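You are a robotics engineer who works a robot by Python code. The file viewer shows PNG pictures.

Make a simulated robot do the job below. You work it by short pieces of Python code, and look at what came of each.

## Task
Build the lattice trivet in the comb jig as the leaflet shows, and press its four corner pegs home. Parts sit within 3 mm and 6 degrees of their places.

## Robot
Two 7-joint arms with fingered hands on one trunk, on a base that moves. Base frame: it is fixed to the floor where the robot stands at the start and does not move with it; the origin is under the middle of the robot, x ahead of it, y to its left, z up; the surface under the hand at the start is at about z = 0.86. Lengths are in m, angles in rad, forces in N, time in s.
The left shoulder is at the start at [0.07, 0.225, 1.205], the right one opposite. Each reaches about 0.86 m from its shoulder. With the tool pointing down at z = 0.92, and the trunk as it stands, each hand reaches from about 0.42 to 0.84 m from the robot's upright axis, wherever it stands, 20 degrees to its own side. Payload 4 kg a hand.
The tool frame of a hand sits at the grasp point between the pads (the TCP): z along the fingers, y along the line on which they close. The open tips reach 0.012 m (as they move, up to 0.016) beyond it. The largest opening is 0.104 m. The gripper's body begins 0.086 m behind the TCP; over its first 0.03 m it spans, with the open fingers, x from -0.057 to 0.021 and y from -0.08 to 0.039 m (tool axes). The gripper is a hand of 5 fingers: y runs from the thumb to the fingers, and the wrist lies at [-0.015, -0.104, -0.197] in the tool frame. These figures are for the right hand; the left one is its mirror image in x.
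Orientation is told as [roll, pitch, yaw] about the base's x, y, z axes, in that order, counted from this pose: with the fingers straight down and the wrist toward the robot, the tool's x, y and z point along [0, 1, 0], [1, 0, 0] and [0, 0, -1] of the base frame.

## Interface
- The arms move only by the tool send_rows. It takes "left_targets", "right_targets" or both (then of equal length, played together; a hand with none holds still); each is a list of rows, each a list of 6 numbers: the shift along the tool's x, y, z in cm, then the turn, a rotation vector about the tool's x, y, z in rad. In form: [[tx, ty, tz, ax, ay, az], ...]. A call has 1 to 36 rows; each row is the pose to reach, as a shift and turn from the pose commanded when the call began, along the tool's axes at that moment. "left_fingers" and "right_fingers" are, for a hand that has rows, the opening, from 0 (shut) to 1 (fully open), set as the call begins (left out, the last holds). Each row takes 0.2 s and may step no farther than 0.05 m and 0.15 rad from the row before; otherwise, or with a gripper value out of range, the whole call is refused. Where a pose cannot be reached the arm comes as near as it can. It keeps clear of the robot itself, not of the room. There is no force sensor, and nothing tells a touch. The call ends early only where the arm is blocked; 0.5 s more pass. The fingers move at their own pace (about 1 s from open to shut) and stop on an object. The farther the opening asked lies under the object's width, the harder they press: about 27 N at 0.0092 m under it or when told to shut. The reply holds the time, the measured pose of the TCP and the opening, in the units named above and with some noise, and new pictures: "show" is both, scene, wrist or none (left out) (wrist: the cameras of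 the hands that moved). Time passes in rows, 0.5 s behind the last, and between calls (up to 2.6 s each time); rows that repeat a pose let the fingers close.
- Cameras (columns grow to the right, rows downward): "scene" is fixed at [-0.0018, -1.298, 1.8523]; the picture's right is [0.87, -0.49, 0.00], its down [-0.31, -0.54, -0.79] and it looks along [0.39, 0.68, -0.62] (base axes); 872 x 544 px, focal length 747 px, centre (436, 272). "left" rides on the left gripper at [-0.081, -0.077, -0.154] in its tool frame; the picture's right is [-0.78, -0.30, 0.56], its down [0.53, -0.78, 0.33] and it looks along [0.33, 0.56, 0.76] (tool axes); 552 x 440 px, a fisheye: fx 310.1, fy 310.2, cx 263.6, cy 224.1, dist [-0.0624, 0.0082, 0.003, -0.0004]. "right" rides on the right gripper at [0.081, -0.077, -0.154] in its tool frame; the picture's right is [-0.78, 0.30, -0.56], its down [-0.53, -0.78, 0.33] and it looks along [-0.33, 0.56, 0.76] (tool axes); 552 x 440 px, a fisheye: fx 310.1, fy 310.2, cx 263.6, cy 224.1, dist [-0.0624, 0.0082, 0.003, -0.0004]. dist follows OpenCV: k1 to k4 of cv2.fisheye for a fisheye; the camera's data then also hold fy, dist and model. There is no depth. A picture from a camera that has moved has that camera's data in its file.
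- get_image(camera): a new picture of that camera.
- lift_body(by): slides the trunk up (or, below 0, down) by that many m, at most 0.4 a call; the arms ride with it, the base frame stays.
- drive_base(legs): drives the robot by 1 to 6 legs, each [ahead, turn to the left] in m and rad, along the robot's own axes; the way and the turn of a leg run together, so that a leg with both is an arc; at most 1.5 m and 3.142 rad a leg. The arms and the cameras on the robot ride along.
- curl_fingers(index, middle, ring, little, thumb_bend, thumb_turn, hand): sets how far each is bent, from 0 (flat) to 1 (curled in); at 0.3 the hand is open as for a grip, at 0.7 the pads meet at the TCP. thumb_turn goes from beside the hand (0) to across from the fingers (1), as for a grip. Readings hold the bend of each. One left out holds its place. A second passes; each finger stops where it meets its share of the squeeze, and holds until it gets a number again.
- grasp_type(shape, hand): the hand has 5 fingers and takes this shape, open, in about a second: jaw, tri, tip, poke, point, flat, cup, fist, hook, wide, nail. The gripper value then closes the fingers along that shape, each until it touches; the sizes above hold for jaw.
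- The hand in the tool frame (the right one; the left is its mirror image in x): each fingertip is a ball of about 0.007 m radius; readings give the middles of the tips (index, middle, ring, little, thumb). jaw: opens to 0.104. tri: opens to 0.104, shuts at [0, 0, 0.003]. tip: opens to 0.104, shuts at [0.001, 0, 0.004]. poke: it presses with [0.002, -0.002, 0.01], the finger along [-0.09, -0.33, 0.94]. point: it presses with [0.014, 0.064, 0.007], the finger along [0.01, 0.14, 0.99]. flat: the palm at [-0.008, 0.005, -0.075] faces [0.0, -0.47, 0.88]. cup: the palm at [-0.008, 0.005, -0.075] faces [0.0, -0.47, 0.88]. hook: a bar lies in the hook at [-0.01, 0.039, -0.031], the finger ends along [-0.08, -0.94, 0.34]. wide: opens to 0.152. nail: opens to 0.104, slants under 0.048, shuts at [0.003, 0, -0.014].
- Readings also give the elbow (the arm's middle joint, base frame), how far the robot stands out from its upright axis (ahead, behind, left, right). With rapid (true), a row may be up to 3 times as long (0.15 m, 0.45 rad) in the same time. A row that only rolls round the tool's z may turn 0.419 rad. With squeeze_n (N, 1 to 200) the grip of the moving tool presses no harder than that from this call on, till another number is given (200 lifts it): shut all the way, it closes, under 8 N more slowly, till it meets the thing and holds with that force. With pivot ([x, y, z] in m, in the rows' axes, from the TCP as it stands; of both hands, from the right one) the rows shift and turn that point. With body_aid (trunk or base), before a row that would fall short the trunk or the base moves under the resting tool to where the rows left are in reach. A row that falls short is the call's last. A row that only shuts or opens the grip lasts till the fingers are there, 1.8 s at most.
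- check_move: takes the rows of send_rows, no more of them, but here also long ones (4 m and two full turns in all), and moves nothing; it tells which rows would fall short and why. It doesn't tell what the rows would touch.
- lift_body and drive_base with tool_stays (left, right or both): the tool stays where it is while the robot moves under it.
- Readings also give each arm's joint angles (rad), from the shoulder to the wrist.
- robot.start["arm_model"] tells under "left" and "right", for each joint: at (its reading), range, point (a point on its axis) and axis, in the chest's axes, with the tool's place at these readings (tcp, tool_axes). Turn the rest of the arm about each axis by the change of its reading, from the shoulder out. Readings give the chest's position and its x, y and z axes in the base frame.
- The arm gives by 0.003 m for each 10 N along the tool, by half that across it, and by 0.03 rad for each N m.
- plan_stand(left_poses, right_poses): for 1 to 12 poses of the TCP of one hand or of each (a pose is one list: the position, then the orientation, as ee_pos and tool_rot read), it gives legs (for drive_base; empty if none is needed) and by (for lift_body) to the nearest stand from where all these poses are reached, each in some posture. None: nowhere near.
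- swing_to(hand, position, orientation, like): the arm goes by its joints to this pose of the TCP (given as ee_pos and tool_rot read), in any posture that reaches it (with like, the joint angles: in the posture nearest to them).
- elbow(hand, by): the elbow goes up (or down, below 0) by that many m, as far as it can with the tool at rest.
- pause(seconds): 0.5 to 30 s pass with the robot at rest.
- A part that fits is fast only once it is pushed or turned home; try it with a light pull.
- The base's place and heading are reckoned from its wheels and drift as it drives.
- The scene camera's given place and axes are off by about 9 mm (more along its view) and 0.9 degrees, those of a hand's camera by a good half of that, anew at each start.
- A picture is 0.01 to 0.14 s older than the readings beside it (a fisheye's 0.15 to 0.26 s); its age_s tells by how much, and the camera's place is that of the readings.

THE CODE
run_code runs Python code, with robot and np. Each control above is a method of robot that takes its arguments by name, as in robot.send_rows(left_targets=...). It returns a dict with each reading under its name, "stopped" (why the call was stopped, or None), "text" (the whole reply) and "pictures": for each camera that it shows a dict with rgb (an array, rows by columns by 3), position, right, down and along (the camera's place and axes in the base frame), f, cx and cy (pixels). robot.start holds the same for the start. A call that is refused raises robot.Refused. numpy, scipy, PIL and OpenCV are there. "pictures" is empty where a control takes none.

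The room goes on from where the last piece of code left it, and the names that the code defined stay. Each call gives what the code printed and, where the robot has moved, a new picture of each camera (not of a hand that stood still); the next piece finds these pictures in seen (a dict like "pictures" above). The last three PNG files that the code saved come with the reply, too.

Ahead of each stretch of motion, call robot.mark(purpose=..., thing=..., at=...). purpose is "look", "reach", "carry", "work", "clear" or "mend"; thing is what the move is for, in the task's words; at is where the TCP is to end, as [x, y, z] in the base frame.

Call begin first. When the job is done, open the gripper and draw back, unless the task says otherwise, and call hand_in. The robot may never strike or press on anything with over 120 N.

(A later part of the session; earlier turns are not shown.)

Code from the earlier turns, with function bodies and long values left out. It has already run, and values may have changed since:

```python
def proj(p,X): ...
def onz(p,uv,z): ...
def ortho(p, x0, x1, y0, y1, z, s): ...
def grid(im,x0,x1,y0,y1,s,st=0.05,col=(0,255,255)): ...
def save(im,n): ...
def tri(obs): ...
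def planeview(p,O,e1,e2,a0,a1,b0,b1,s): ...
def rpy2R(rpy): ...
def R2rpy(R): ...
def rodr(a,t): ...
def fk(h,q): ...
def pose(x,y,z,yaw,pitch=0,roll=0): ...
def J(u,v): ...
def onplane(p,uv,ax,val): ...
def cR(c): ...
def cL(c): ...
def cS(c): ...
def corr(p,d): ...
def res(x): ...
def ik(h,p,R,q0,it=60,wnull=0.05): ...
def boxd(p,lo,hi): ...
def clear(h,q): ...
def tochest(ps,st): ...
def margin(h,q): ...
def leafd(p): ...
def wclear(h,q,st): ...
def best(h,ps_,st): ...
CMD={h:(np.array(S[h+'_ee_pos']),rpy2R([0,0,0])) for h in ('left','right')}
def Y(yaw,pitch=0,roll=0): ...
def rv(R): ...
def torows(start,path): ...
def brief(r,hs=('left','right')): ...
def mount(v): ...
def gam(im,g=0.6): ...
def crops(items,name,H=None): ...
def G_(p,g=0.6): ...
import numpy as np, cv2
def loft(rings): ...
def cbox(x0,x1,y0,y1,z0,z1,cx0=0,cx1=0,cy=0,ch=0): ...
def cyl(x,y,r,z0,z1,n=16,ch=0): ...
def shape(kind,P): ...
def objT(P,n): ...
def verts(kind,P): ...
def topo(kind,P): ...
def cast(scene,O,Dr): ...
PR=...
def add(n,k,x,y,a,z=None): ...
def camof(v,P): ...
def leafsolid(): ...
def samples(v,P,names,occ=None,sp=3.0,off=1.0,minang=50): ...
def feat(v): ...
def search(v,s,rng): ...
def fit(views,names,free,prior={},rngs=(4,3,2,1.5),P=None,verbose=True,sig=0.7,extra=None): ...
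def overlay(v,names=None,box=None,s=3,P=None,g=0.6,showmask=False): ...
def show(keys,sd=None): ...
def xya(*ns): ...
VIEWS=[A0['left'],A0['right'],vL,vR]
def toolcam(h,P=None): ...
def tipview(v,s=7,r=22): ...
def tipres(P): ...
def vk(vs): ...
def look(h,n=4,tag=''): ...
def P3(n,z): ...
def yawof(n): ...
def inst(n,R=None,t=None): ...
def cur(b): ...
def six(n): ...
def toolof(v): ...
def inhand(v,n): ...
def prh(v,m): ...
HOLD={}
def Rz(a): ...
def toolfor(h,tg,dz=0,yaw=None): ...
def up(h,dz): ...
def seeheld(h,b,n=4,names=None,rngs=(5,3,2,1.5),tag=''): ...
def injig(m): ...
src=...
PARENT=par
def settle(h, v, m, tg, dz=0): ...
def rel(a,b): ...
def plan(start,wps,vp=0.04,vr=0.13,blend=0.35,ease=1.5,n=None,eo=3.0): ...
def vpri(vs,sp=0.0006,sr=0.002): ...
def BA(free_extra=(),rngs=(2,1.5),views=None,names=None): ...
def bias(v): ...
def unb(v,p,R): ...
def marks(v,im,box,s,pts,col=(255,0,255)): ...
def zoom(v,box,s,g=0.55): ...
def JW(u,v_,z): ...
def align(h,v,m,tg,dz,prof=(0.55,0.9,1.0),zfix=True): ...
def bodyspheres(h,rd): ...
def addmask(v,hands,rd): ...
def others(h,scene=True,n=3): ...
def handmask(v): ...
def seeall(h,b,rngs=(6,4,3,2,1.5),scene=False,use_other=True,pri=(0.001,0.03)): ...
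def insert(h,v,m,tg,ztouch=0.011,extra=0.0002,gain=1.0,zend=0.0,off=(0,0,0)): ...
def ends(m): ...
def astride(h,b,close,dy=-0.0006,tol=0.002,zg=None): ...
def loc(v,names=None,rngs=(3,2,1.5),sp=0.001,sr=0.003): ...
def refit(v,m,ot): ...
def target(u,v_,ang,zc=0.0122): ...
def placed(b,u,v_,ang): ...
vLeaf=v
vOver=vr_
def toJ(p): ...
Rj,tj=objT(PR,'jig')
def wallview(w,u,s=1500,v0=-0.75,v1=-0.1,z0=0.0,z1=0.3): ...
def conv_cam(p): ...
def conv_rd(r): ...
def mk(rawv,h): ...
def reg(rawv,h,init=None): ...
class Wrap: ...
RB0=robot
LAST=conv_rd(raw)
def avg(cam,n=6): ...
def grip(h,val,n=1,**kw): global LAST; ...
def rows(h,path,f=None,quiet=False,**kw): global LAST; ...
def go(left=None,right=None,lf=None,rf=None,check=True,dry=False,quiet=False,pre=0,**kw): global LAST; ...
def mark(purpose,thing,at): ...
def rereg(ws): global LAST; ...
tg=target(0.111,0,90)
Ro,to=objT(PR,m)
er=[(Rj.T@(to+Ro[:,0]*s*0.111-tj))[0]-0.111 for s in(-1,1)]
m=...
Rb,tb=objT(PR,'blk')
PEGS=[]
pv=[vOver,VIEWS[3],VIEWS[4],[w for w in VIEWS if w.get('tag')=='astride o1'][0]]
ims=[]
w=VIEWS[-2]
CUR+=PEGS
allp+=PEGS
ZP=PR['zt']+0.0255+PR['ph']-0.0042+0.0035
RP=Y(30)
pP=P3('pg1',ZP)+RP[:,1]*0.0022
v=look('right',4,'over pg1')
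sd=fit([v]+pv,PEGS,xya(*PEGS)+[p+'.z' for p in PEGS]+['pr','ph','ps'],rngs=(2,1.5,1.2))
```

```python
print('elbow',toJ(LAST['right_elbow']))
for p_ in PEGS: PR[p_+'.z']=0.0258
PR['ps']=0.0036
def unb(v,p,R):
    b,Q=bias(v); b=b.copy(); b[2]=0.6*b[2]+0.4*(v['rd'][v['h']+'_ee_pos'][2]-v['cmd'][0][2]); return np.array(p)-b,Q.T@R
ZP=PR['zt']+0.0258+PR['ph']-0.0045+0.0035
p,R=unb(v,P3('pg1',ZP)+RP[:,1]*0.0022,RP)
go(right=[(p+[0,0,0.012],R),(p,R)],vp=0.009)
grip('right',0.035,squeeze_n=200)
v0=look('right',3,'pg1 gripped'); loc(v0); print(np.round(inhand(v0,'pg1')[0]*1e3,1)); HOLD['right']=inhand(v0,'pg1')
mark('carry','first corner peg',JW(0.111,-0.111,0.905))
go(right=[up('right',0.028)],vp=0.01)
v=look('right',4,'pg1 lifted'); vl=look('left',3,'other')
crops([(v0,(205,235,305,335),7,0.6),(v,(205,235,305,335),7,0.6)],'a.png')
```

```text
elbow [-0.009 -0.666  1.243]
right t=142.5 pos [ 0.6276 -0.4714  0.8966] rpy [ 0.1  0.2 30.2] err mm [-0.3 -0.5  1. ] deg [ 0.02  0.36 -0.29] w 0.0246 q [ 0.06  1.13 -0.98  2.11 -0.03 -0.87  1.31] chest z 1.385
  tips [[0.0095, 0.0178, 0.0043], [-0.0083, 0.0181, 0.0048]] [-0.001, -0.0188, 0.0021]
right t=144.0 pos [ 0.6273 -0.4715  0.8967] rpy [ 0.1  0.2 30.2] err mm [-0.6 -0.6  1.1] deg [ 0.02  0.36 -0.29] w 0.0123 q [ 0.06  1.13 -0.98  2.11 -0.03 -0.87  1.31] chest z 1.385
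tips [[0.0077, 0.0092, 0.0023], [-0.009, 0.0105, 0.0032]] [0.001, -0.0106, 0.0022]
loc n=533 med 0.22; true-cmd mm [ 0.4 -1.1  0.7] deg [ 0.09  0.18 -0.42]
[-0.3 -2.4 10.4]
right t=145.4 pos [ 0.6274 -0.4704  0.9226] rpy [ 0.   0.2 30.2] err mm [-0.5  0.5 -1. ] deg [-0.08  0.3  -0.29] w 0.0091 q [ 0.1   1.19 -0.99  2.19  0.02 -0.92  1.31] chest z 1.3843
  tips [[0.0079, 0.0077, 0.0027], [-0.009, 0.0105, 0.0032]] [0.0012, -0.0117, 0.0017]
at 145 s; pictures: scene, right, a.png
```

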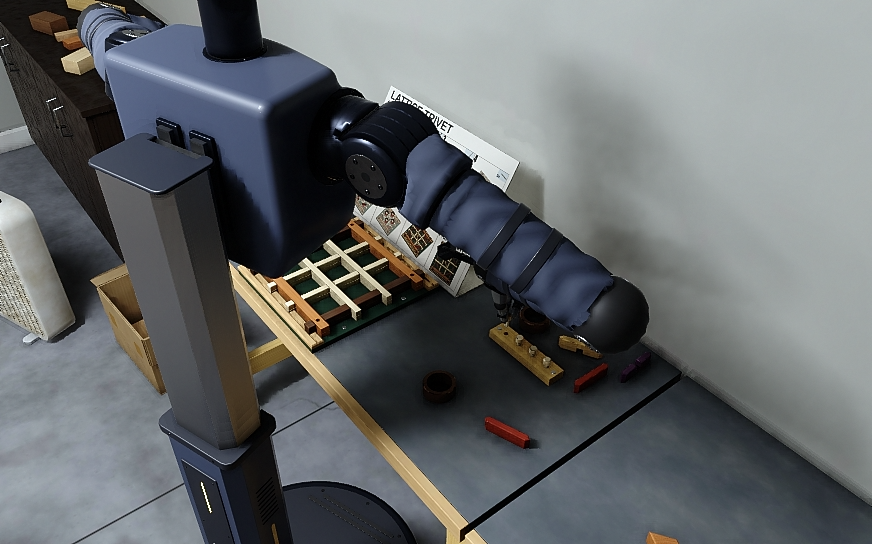

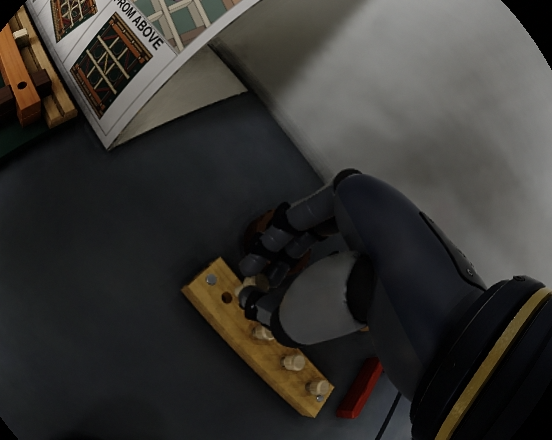

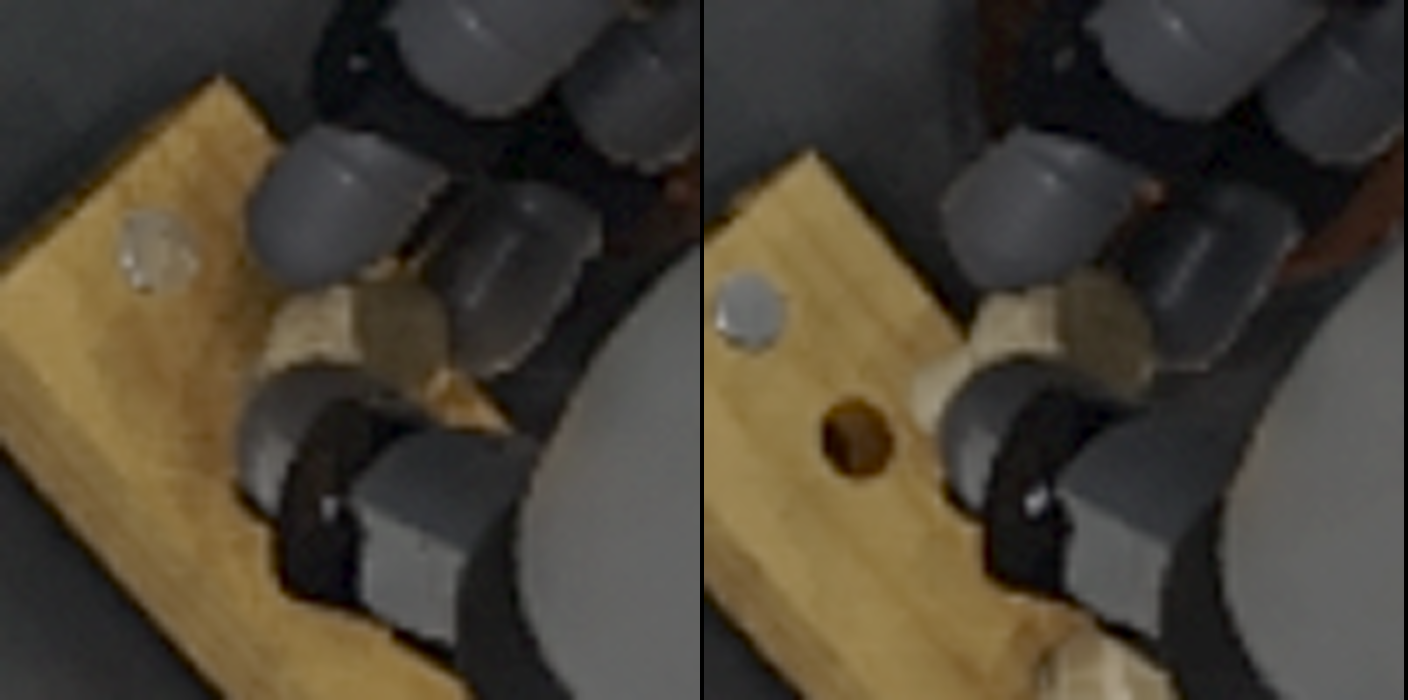

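```python
loc(v); t,Rh=HOLD['right']; p,R=toolof(v); m=inst('pg1',R@Rh,p+R@t); v['objs']=list(CUR)
mk0=v['mask'].copy(); v['mask']=np.zeros_like(mk0)
ims=[]
for pl in (0.018,0.022):
    PR['pl']=pl; ims.append(overlay(v,[m],box=(220,260,280,320),s=11))
save(np.concatenate(ims,1),'a.png'); v['mask']=mk0
```

```text
loc n=585 med 0.20; true-cmd mm [ 0.8 -0.5 -0.8] deg [ 0.06  0.17 -0.43]
at 145 s; pictures: a.png
```

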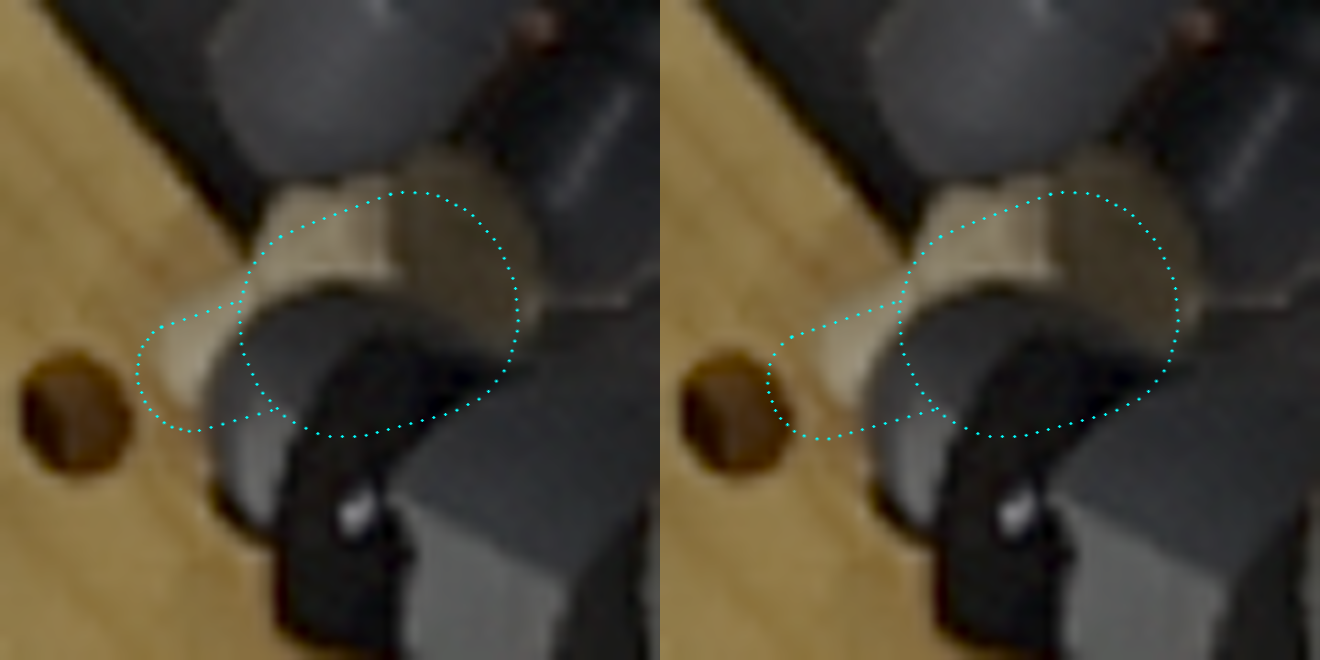

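```python
PR['pl']=0.019; t,Rh=HOLD['right']; t=t.copy(); t[1]=-0.0003; t[0]=-0.0006; HOLD['right']=(t,Rh)
def pegpose(u,v_,zhead,R):   # tool pose that puts the head's underside zhead above the plate
    c=target(u,v_,0,zhead)[0]; return c-R@HOLD['right'][0],R
pp=pegpose(0.111,-0.111,0.048,Y(55))
go(right=[(CMD['right'][0]+[-0.01,0.01,0.025],Y(33)),(pp[0]+[0,0,0.025],pp[1]),pp+(0.012,)],vp=0.035)
def seepeg(b):
    v=look('right',6,b+' held'); t,Rh=HOLD['right']; loc(v); p,R=toolof(v); m=inst(cur(b),R@Rh,p+R@t); v['objs']=list(CUR); loc(v)
    w=look('left',6,'other'); addmask(w,['right'],w['rd']); loc(w)
    return v,w,m
def pegpics(v,w,m,name='a.png',extra=()):
    ims=[]
    for a,r_,s in((v,32,10),(w,16,20)):
        u=proj(camof(a,PR),objT(PR,m)[1]-[0,0,0.006]).round().astype(int); box=(u[0]-r_,u[1]-r_,u[0]+r_,u[1]+r_)
        mk0=a['mask']; a['mask']=np.zeros_like(mk0); ims.append(overlay(a,[m]+list(extra),box=box,s=s,g=0.6)); a['mask']=mk0
    save(np.concatenate(ims,1),name)
v,w,m=seepeg('pg1'); injig(m); pegpics(v,w,m,extra=[cur('o2')])
```

```text
right t=148.0 pos [ 0.5473 -0.2512  0.9302] rpy [ 0.3 -0.3 55. ] err mm [0.6 0.5 0.7] deg [ 0.4   0.07 -0.03] w 0.0092 q [ 0.4   0.58 -1.2   2.05  0.11 -1.17  0.84] chest z 1.3845
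  tips [[0.0079, 0.0077, 0.0027], [-0.009, 0.0105, 0.0032]] [-0.001, -0.0113, 0.0019]
loc n=1928 med 0.27; true-cmd mm [1.5 0.  1. ] deg [ 0.32  0.   -0.23]
loc n=1917 med 0.26; true-cmd mm [1.5 0.  1. ] deg [ 0.32  0.   -0.23]
loc n=1827 med 0.28; true-cmd mm [ 0.3  0.2 -1.4] deg [-0.07 -0.    0.06]
pg1@2 in jig mm [ 112.49 -111.15   48.99] rpy [0.25, -0.21, 16.78]
at 148 s; pictures: scene, right, a.png
```

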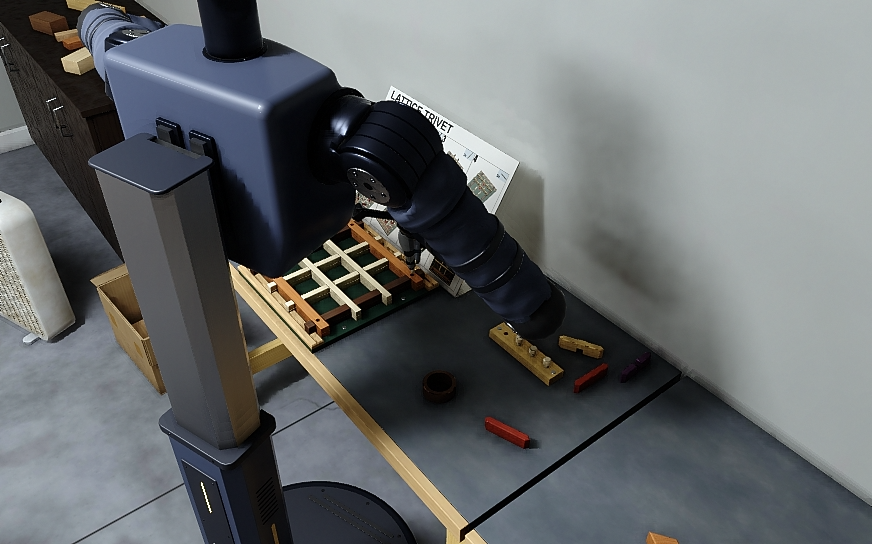

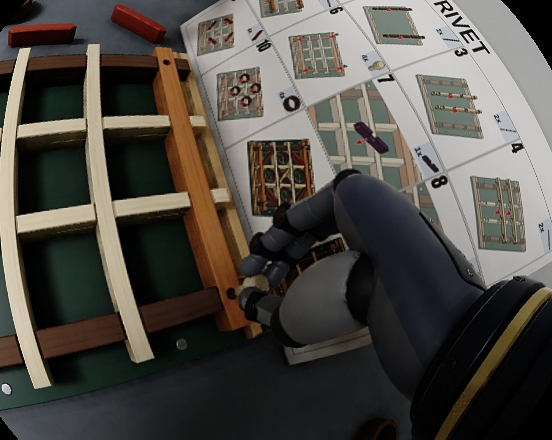

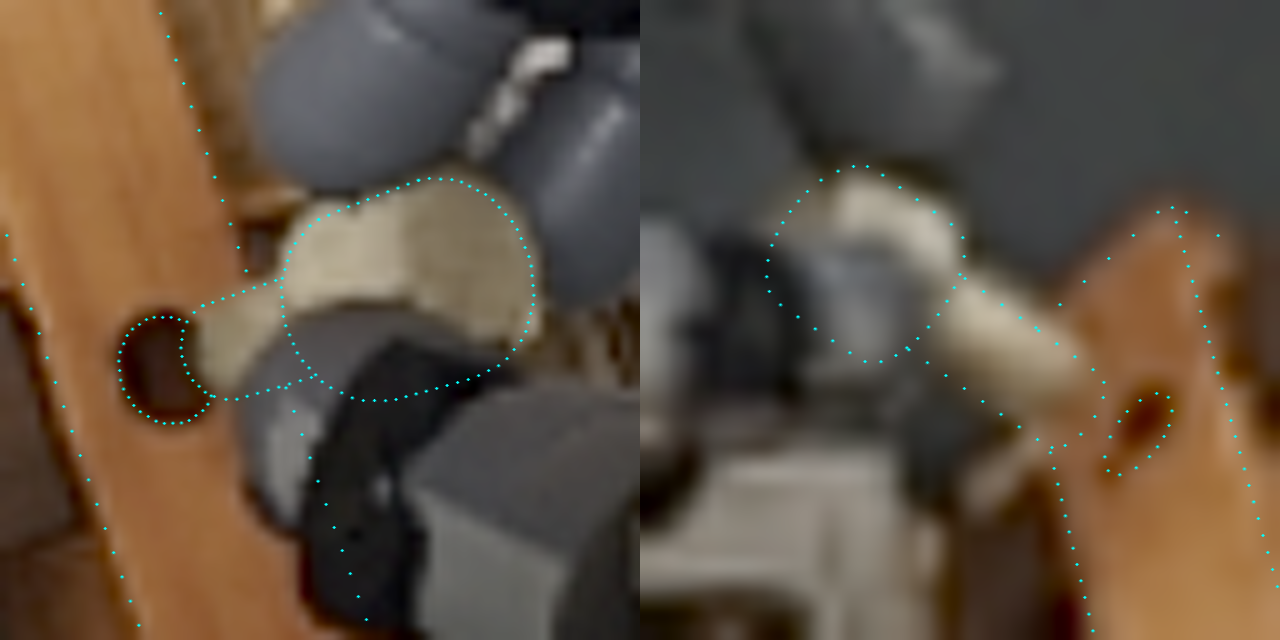

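```python
src=src.replace("out.append(cyl(0,0,P['ps'],-P['pl'],0,12))","out.append(loft([cyl(0,0,P['ps']-P['pt'],-P['pl'],0,12)[0],cyl(0,0,P['ps'],-P['pl']+P['pt']*1.3,0,12)[0],cyl(0,0,P['ps'],0,0,12)[0]]))")
par=PARENT; exec(src); PARENT=par; PR['pt']=0.0015; PR['pl']=0.0185; PR['ps']=0.0038
def tipmask(a,rd,h='right',grow=0.0):
    cam=camof(a,PR); m_=np.zeros(a['rgb'].shape[:2],np.uint8); p,R=tipmask.pose; tips=np.array(rd[h+'_fingertips'])
    for i in(0,1,4):
        tp=tips[i]; ch=[tp,tp+[0,0.008 if i<4 else -0.008,-0.017],tp*[1,.6,1]+[0,0.021 if i<4 else -0.022,-0.04]]
        if np.linalg.norm(p+R@tp-cam['position'])>np.linalg.norm(p+R@[0,0,.004]-cam['position'])+0.006: continue
        for k,(b,c) in enumerate(zip(ch[:-1],ch[1:])):
            for t in np.linspace(0,1,6):
                X=p+R@(b+(c-b)*t); u=proj(cam,X); r_=((0.0068 if i<4 else 0.0082)+0.002*(k+t)+grow)/np.linalg.norm(X-cam['position'])*cam['f']+1
                cv2.circle(m_,(int(round(u[0])),int(round(u[1]))),int(round(r_)),1,-1)
    return m_
def fitpeg(v,w,m,extra=(),use_w=True):
    tipmask.pose=toolof(v); keep=[a['mask'] for a in(v,w)]
    v['mask']=tipmask(v,v['rd']); w['mask']=tipmask(w,v['rd'],grow=0.001)|handmask(w)
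    fr=[m+e for e in('.x','.y','.z','.r','.p')]; pri={k:(PR[k],{'x':.0015,'y':.0015,'z':.0005,'r':.04,'p':.04}[k[-1]]) for k in fr}
    sd=fit([v,w] if use_w else [v],[m],fr+list(extra),pri,rngs=(2.5,2,1.5,1.2),sig=0.6); show(fr+list(extra),sd)
    v['mask'],w['mask']=keep; Ro,to=objT(PR,m)
    print('head',np.round(Rj.T@(to-tj)*1e3,1),'tip',np.round(Rj.T@(to-Ro[:,2]*PR['pl']-tj)*1e3,1),'in hand',np.round(inhand(v,m)[0]*1e3,1))
Rj,tj=objT(PR,'jig')
fitpeg(v,w,m,['pl']); pegpics(v,w,m,extra=[cur('o2')])
```

```text
n 38 med|e| 0.40
pg1@2.x=548.37(0.33) pg1@2.y=-251.89(0.23) pg1@2.z=60.36(0.45) pg1@2.r=-0.51(1.24) pg1@2.p=2.19(1.71) pl=17.47(0.83)
head [ 112.4 -110.8   49.4] tip [ 111.8 -111.1   31.9] in hand [-0.3 -0.1 10.1]
at 148 s; pictures: a.png
```

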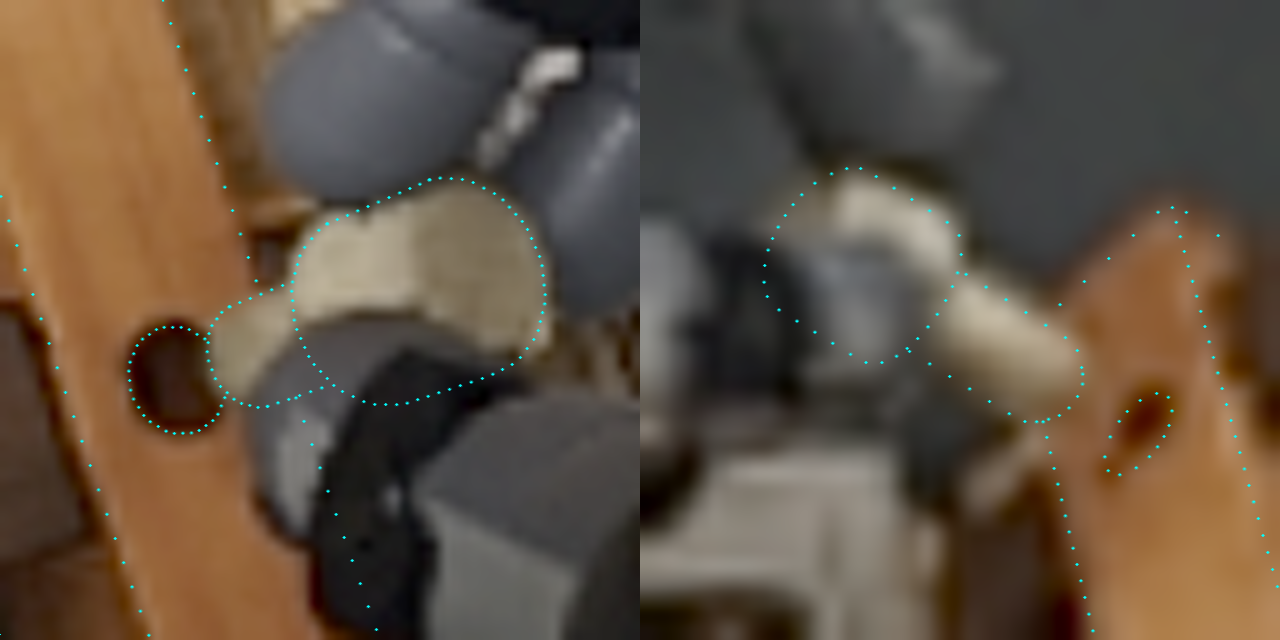

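```python
PR['pl']=0.018
def pegdown(v,m,u,v_,z1=0.037,z2=0.025):
    Ro,to=objT(PR,m); mid=to-Ro[:,2]*0.012; hole=target(u,v_,0,0)[0]; c,R=CMD['right']; pt,_=toolof(v)
    d=hole-mid; d[2]=0; zh=(to-tj)[2]+0.4*(v['rd']['right_ee_pos'][2]-pt[2]); e0=0.6*pt[2]+0.4*v['rd']['right_ee_pos'][2]-c[2]; print('shift mm',np.round(d*1e3,1),'head z %.1f'%(zh*1e3))
    at=lambda z:(c+d+[0,0,z-zh],R); pegdown.at=at; pegdown.e0=e0
    zs=[zh-0.0015]; 
    while zs[-1]>z1+0.001: zs.append(max(zs[-1]-(0.003 if zs[-1]>0.047 else 0.0022),z1))
    r=rows('right',[at(z) for z in zs]); lag=r['right_ee_pos'][2]-CMD['right'][0][2]-e0; print('lag %.1f'%(lag*1e3))
    if lag>0.002: return False
    r=rows('right',[at(z) for z in (z1-0.003,z1-0.006,z1-0.0085,z2+0.0012,z2+0.0002,z2)]); lag=r['right_ee_pos'][2]-CMD['right'][0][2]-e0; print('lag %.1f'%(lag*1e3)); return True
HOLD['right']=inhand(v,m)
mark('work','first corner peg',JW(0.111,-0.111,0.906))
ok=pegdown(v,m,0.111,-0.111)
v,w,m=seepeg('pg1'); fitpeg(v,w,m); pegpics(v,w,m,extra=[cur('o2')])
```

```text
shift mm [-0.9 -0.1  0. ] head z 49.2
right t=149.6 pos [ 0.5463 -0.2512  0.9196] rpy [ 0.3 -0.3 55. ] err mm [0.5 0.6 2.4] deg [ 0.45  0.04 -0.03] w 0.0088 q [ 0.38  0.57 -1.2   2.02  0.09 -1.14  0.84] chest z 1.3845
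tips [[0.0079, 0.0077, 0.0027], [-0.0096, 0.0103, 0.003]] [-0.0001, -0.011, 0.0021]
lag 1.5
right t=151.0 pos [ 0.5449 -0.2504  0.9115] rpy [ 0.3 -0.5 54.8] err mm [-0.9  1.4  6.3] deg [ 0.59 -0.06 -0.21] w 0.0092 q [ 0.39  0.57 -1.22  2.    0.08 -1.11  0.86] chest z 1.3847
tips [[0.0077, 0.0072, 0.0032], [-0.0105, 0.0087, 0.0031]] [-0.0001, -0.011, 0.0021]
lag 5.4
loc n=1888 med 0.28; true-cmd mm [0.9 0.6 4.9] deg [ 0.75  0.02 -0.23]
loc n=1883 med 0.28; true-cmd mm [0.9 0.6 4.9] deg [ 0.75  0.02 -0.23]
loc n=1781 med 0.28; true-cmd mm [-0.7  0.1 -1.1] deg [-0.07 -0.06  0.05]
n 14 med|e| 0.17
pg1@3.x=548.76(0.42) pg1@3.y=-251.25(0.37) pg1@3.z=40.19(0.48) pg1@3.r=0.38(2.23) pg1@3.p=2.45(2.26)
head [ 112.8 -110.2   29.2] tip [ 112.1 -110.3   11.2] in hand [-1.7  1.1  9.9]
at 151 s; pictures: scene, right, a.png
```

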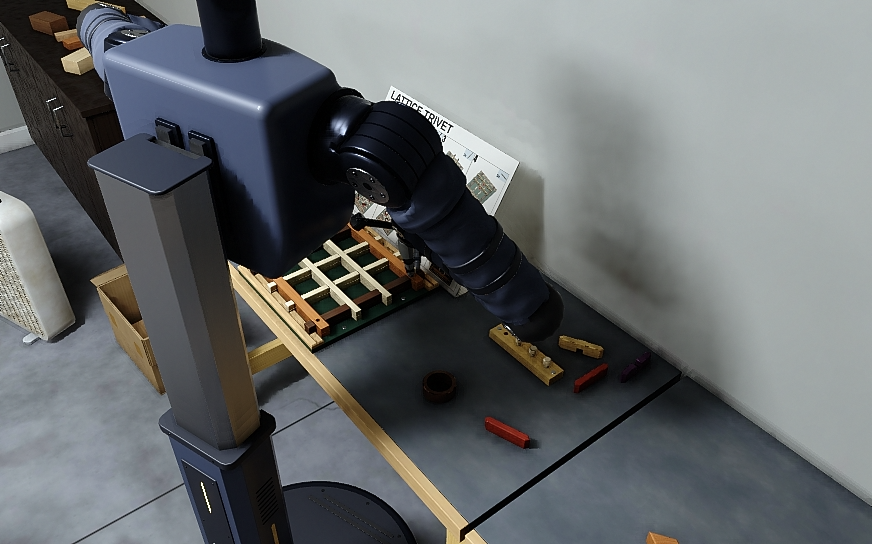

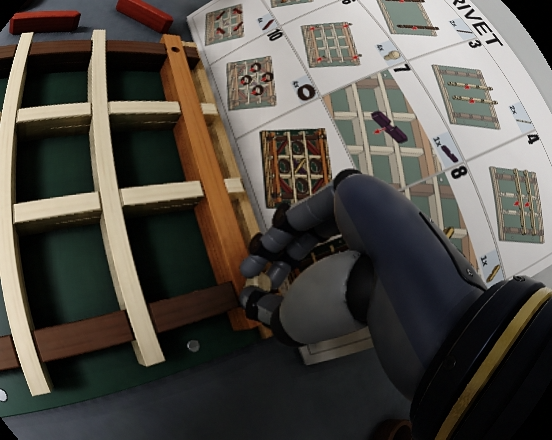

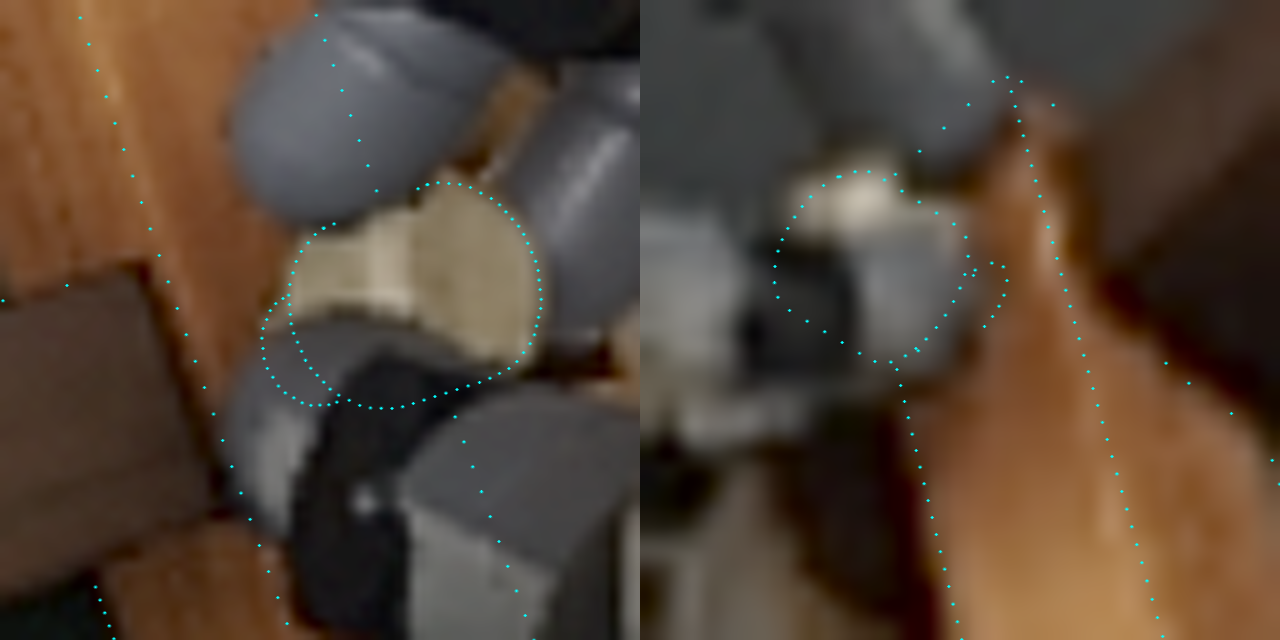

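```python
def go2(h,prefix,wps,f=None,**pk):
    path=list(prefix)+plan(prefix[-1],wps,**pk)
    c=RB0.check_move(**{h+'_targets':torows(CMD[h],path)})
    if not c['text'].startswith('every row is in reach'): print(c['text'][:500]); raise RuntimeError('not in reach')
    return rows(h,path,f=f)
def pegset(b,u,v_,z):
    m=inst(cur(b),np.eye(3),target(u,v_,0,z)[0]); return m
def fetchpeg(b,what,lag,dz=0.045):
    c,R=CMD['right']; pP=P3(b,ZP)+RP[:,1]*0.0010
    mark('reach',what,pP)
    go2('right',[(c+[0,0,lag*0.8],R),(c+[0,0,lag],R)],[(c+[0,0,lag+dz],R,0.02),(pP+[0,0,0.05],RP),(pP+[0,0,0.02],RP,0.015)],f=0.22,vp=0.04)
    v=look('right',3,'over '+b); loc(v); fit([v],[b],xya(b),{k:(PR[k],0.0005) for k in xya(b)},rngs=(2,1.5),verbose=False); show(xya(b))
    p,R=unb(v,P3(b,ZP)+RP[:,1]*0.0010,RP)
    go(right=[(p+[0,0,0.011],R),(p,R)],vp=0.009)
    grip('right',0.035,squeeze_n=200)
    v0=look('right',2,b+' gripped'); loc(v0); t,Rh=inhand(v0,b); print(np.round(t*1e3,1)); t[:2]=[-0.0003,-0.0003]; HOLD['right']=(t,Rh)
def carrypeg(b,what,u,v_,yaw,via=None):
    pp=pegpose(u,v_,0.047,Y(yaw)); c,R=CMD['right']; mark('carry',what,pp[0]-[0,0,0.02])
    go(right=[(c+[0,0,0.024],R,0.011),(c+[-0.006,0.004,0.06],R,0.025)]+(via or [])+[(pp[0]+[0,0,0.03],pp[1]),pp+(0.012,)],vp=0.04)
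    v,w,m=seepeg(b); fitpeg(v,w,m); pegpics(v,w,m,extra=[cur('o2'),cur('o1')]); return v,w,m
pegset('pg1',0.111,-0.111,0.031)
fetchpeg('pg2','second corner peg',0.005)
v,w,m=carrypeg('pg2','second corner peg',0.111,0.111,60,via=[(JW(0.10,-0.2,0.96),Y(42))])
```

```text
right t=154.4 pos [ 0.6304 -0.508   0.9141] rpy [-0.2  0.1 30. ] err mm [-2.7  0.5 -1.4] deg [-0.18 -0.04  0.04] w 0.022 q [ 0.04  1.29 -0.98  2.16 -0.05 -0.8   1.4 ] chest z 1.3855
tips [[0.0096, 0.0187, 0.0042], [-0.0081, 0.019, 0.0041]] [-0.0007, -0.0201, 0.0037]
loc n=606 med 0.16; true-cmd mm [ 1.  -0.9  0.9] deg [-0.11 -0.22 -0.21]
pg2.x=631.58 pg2.y=-508.98
right t=155.5 pos [ 0.6309 -0.5076  0.8948] rpy [ 0.3  0.3 29.9] err mm [-0.6  0.  -0.8] deg [-0.03  0.23 -0.34] w 0.022 q [ 0.02  1.24 -0.99  2.11 -0.08 -0.77  1.41] chest z 1.3855
  tips [[0.0096, 0.0187, 0.0042], [-0.0081, 0.019, 0.0041]] [-0.0007, -0.0201, 0.0037]
right t=156.8 pos [ 0.6309 -0.5077  0.8947] rpy [ 0.3  0.3 29.9] err mm [-0.6 -0.1 -0.9] deg [-0.03  0.23 -0.34] w 0.0096 q [ 0.02  1.24 -0.99  2.1  -0.08 -0.77  1.41] chest z 1.3855
tips [[0.008, 0.0098, 0.0034], [-0.0089, 0.0109, 0.004]] [0.0003, -0.0093, 0.0015]
loc n=566 med 0.17; true-cmd mm [-0.1 -1.  -0.4] deg [ 0.04 -0.08 -0.39]
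[-0.4  0.   9.3]
right t=161.6 pos [ 0.516  -0.0324  0.9279] rpy [ 0.2  0.  59.7] err mm [-0.2 -0.4  0.6] deg [ 0.12  0.2  -0.28] w 0.0087 q [ 0.74 -0.03 -1.4   1.38  0.24 -1.11  0.88] chest z 1.3851
  tips [[0.008, 0.009, 0.0033], [-0.0089, 0.0109, 0.004]] [-0.0004, -0.0104, 0.0026]
loc n=1177 med 0.28; true-cmd mm [2.4 0.3 0.6] deg [ 0.32  0.14 -0.21]
loc n=1169 med 0.28; true-cmd mm [2.4 0.3 0.6] deg [ 0.32  0.15 -0.21]
loc n=1807 med 0.28; true-cmd mm [ 0.1  0.7 -1.7] deg [-0.1   0.02  0.04]
n 22 med|e| 0.32
pg2@1.x=520.51(0.38) pg2@1.y=-30.78(0.23) pg2@1.z=58.86(0.48) pg2@1.r=-0.58(1.05) pg2@1.p=2.34(1.43)
head [115.3 112.1  47.8] tip [114.7 111.6  29.9] in hand [-1.1  1.7  9. ]
at 162 s; pictures: scene, right, a.png
```

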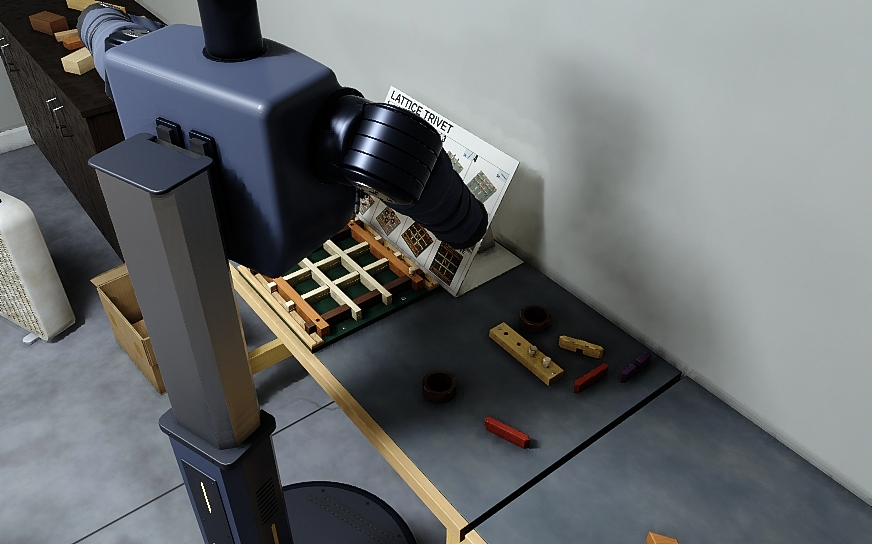

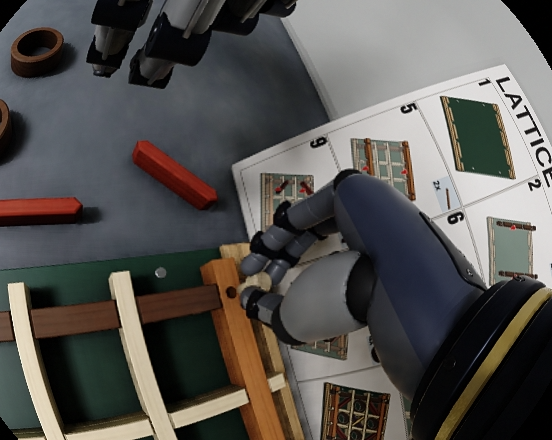

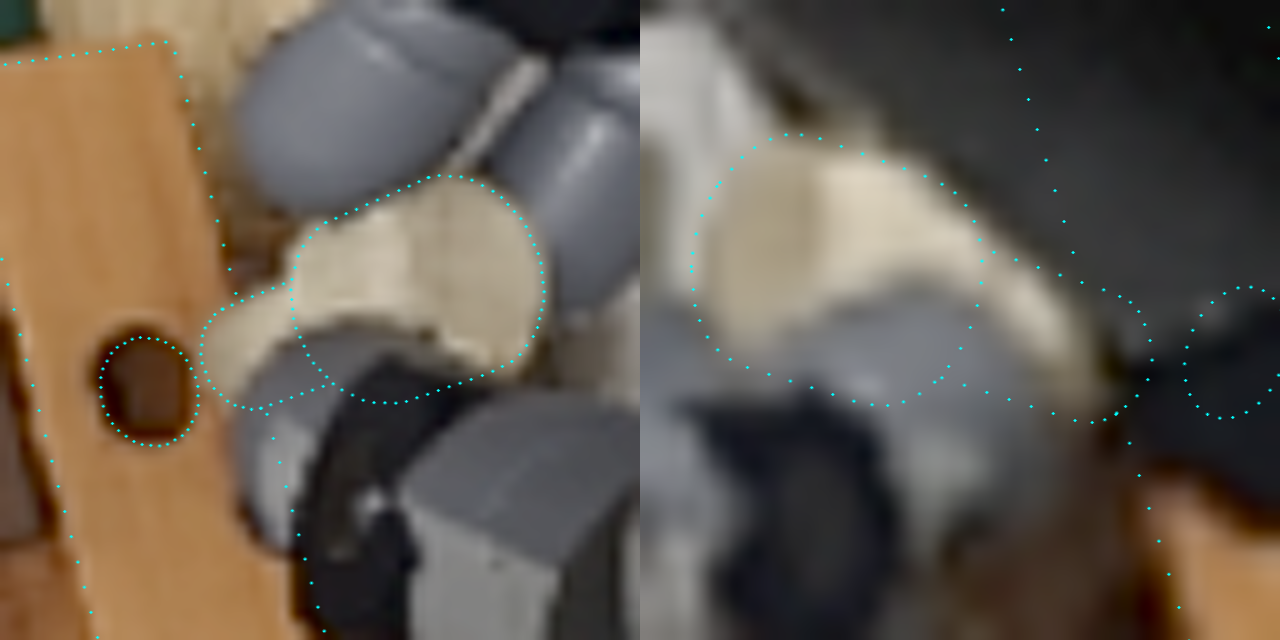

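```python
def pegdown(v,m,u,v_,z1=0.037,z2=0.028):
    Ro,to=objT(PR,m); mid=to-Ro[:,2]*0.012; hole=target(u,v_,0,0)[0]; c,R=CMD['right']; pt,_=toolof(v)
    d=hole-mid; d[2]=0; zh=(to-tj)[2]+0.4*(v['rd']['right_ee_pos'][2]-pt[2]); e0=0.6*pt[2]+0.4*v['rd']['right_ee_pos'][2]-c[2]; print('shift mm',np.round(d*1e3,1),'head z %.1f'%(zh*1e3))
    at=lambda z:(c+d+[0,0,z-zh],R); pegdown.at=at; pegdown.e0=e0
    zs=[zh-0.0008]
    while zs[-1]>z1+0.001: zs.append(max(zs[-1]-(0.003 if zs[-1]>0.0475 else 0.0022),z1))
    r=rows('right',[at(z) for z in zs]); lag=r['right_ee_pos'][2]-CMD['right'][0][2]-e0; print('lag %.1f'%(lag*1e3))
    if lag>0.0024: return None
    r=rows('right',[at(z) for z in (z1-0.003,z1-0.006,z2+0.0008,z2)]); lag=r['right_ee_pos'][2]-CMD['right'][0][2]-e0; print('lag %.1f'%(lag*1e3)); return lag
HOLD['right']=inhand(v,m); mark('work','second corner peg',JW(0.111,0.111,0.908))
lag=pegdown(v,m,0.111,0.1115)
v,w,m=seepeg('pg2'); fitpeg(v,w,m); pegpics(v,w,m,extra=[cur('o2')])
```

```text
shift mm [-3.9 -0.8  0. ] head z 47.8
right t=163.3 pos [ 0.5129 -0.0318  0.9176] rpy [ 0.2 -0.1 59.7] err mm [0.5 1.  1.1] deg [ 0.16  0.17 -0.28] w 0.0087 q [ 0.77 -0.03 -1.47  1.36  0.25 -1.08  0.95] chest z 1.3853
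tips [[0.008, 0.009, 0.0033], [-0.0089, 0.0109, 0.004]] [-0.0004, -0.0104, 0.0026]
lag 0.5
right t=164.6 pos [ 0.5128 -0.0323  0.9116] rpy [ 0.3 -0.1 59.9] err mm [0.4 0.5 4.1] deg [ 0.19  0.22 -0.11] w 0.0085 q [ 0.77 -0.03 -1.49  1.34  0.25 -1.06  0.96] chest z 1.3851
tips [[0.0097, 0.0075, 0.003], [-0.01, 0.0099, 0.0031]] [-0.0008, -0.0093, 0.0017]
lag 3.5
loc n=1151 med 0.26; true-cmd mm [1.7 0.6 2.6] deg [ 0.42  0.21 -0.1 ]
loc n=1145 med 0.26; true-cmd mm [1.7 0.6 2.5] deg [ 0.42  0.21 -0.1 ]
loc n=1775 med 0.26; true-cmd mm [-0.   0.1 -1.5] deg [-0.08  0.02  0.03]
n 14 med|e| 0.12
pg2@2.x=516.51(0.40) pg2@2.y=-30.72(0.34) pg2@2.z=41.10(0.48) pg2@2.r=-0.29(2.23) pg2@2.p=2.60(2.25)
head [111.4 112.7  30.1] tip [110.7 112.3  12.1] in hand [-1.4  2.4  8.9]
at 165 s; pictures: scene, right, a.png
```

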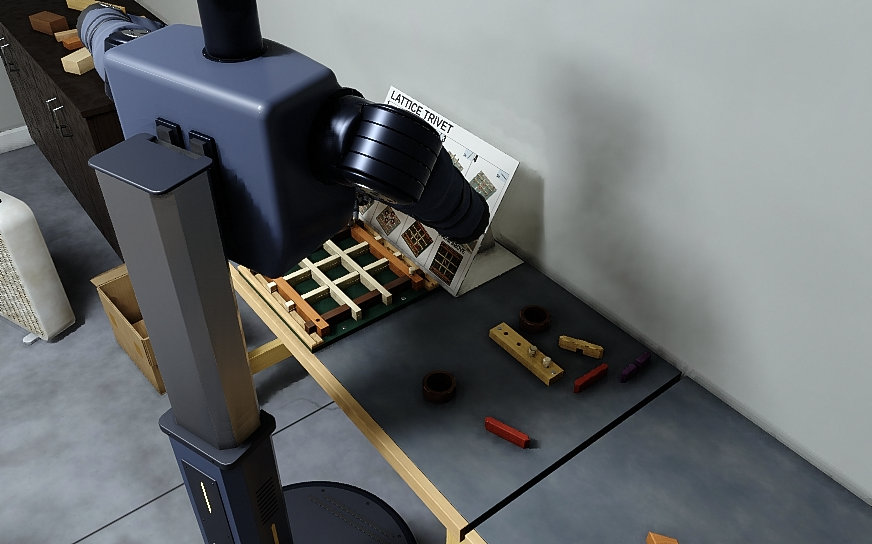

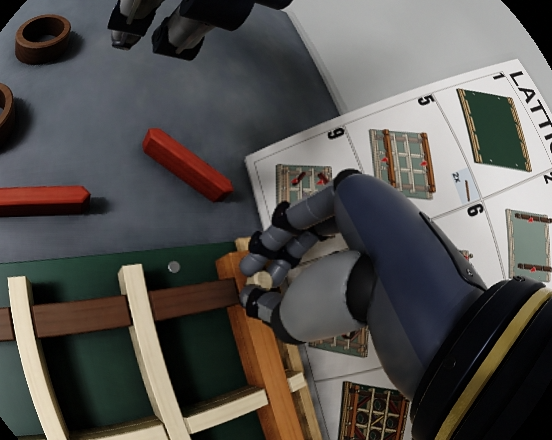

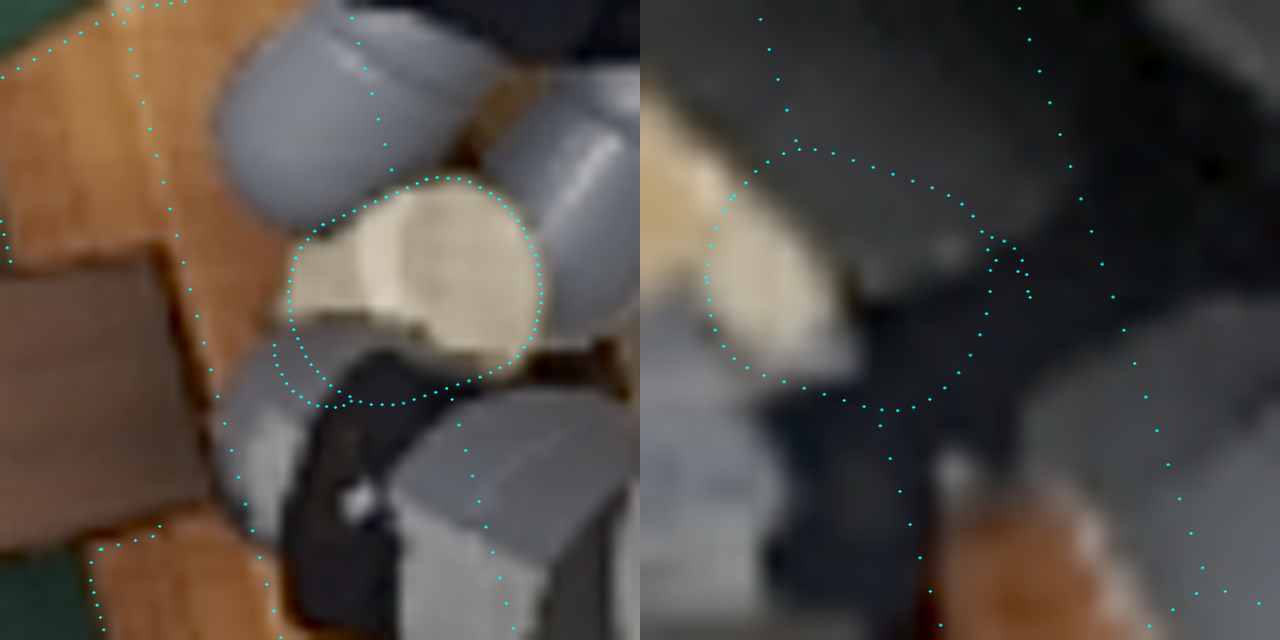

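```python
import inspect
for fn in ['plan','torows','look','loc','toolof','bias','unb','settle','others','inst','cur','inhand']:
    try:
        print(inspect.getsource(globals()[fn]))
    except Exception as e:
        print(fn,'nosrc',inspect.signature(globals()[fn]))
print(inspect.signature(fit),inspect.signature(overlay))
s=robot.get_image(camera='scene'); im=s['pictures']['scene']['rgb']; save(cv2.resize(gam(im,0.7),None,fx=1.8,fy=1.8,interpolation=cv2.INTER_CUBIC),'s.png')
```

```text
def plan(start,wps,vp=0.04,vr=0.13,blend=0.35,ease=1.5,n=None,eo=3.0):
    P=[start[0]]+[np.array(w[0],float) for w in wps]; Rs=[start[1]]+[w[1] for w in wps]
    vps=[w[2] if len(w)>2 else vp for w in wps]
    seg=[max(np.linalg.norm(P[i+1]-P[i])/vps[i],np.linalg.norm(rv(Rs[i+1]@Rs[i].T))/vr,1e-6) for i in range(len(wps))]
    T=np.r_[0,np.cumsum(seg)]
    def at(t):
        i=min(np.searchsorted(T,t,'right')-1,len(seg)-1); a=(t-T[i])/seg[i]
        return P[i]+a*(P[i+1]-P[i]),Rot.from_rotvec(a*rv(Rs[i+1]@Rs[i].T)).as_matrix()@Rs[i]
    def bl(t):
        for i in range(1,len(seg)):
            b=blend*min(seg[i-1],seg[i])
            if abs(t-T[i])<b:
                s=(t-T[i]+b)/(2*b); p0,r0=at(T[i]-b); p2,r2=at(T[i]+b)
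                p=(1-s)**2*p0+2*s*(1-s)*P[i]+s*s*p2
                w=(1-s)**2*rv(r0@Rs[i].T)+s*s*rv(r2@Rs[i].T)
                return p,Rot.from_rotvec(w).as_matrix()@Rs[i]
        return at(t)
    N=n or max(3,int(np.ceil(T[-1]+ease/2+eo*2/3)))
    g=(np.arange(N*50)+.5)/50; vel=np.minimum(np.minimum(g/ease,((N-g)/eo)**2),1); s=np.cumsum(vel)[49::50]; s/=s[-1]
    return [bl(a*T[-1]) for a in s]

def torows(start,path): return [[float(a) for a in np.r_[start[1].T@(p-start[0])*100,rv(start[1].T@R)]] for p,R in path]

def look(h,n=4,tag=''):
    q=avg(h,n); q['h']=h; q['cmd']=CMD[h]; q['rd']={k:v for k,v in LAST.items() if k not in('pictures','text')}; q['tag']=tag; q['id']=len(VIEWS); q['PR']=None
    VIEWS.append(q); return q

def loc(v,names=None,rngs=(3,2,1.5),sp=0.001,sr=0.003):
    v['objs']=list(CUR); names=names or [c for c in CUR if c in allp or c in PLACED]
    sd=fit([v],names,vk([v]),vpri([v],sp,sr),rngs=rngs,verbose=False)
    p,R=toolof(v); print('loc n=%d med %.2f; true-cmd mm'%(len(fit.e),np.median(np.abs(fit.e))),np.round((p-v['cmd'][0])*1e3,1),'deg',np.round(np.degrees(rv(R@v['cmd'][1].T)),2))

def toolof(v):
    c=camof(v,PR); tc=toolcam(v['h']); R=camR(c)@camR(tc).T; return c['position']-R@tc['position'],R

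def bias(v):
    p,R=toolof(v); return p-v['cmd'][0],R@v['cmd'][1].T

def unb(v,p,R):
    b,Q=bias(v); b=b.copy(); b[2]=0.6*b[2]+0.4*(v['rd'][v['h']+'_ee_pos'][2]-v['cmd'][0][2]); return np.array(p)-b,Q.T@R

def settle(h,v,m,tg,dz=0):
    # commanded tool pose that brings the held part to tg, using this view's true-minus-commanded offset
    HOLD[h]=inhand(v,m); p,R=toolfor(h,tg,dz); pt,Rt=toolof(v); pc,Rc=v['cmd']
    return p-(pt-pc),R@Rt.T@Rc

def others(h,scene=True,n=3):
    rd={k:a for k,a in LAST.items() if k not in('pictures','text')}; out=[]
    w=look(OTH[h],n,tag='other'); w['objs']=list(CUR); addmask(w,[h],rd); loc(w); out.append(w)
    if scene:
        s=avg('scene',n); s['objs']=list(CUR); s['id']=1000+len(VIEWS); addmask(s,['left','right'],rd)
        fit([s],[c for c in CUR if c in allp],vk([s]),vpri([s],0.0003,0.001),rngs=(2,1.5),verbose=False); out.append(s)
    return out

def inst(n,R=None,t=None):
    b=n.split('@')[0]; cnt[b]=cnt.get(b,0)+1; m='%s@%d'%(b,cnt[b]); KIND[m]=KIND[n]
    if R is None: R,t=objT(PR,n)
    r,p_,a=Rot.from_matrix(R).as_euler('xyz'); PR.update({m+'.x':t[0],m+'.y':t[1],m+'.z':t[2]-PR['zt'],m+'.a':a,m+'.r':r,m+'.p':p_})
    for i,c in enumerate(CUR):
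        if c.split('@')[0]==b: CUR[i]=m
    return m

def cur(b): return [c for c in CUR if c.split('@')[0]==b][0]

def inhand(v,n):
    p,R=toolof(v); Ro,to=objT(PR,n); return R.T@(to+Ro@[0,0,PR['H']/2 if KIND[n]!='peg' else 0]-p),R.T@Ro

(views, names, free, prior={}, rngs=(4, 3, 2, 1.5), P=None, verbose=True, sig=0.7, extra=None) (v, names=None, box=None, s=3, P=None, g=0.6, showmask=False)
at 165 s; pictures: s.png
```

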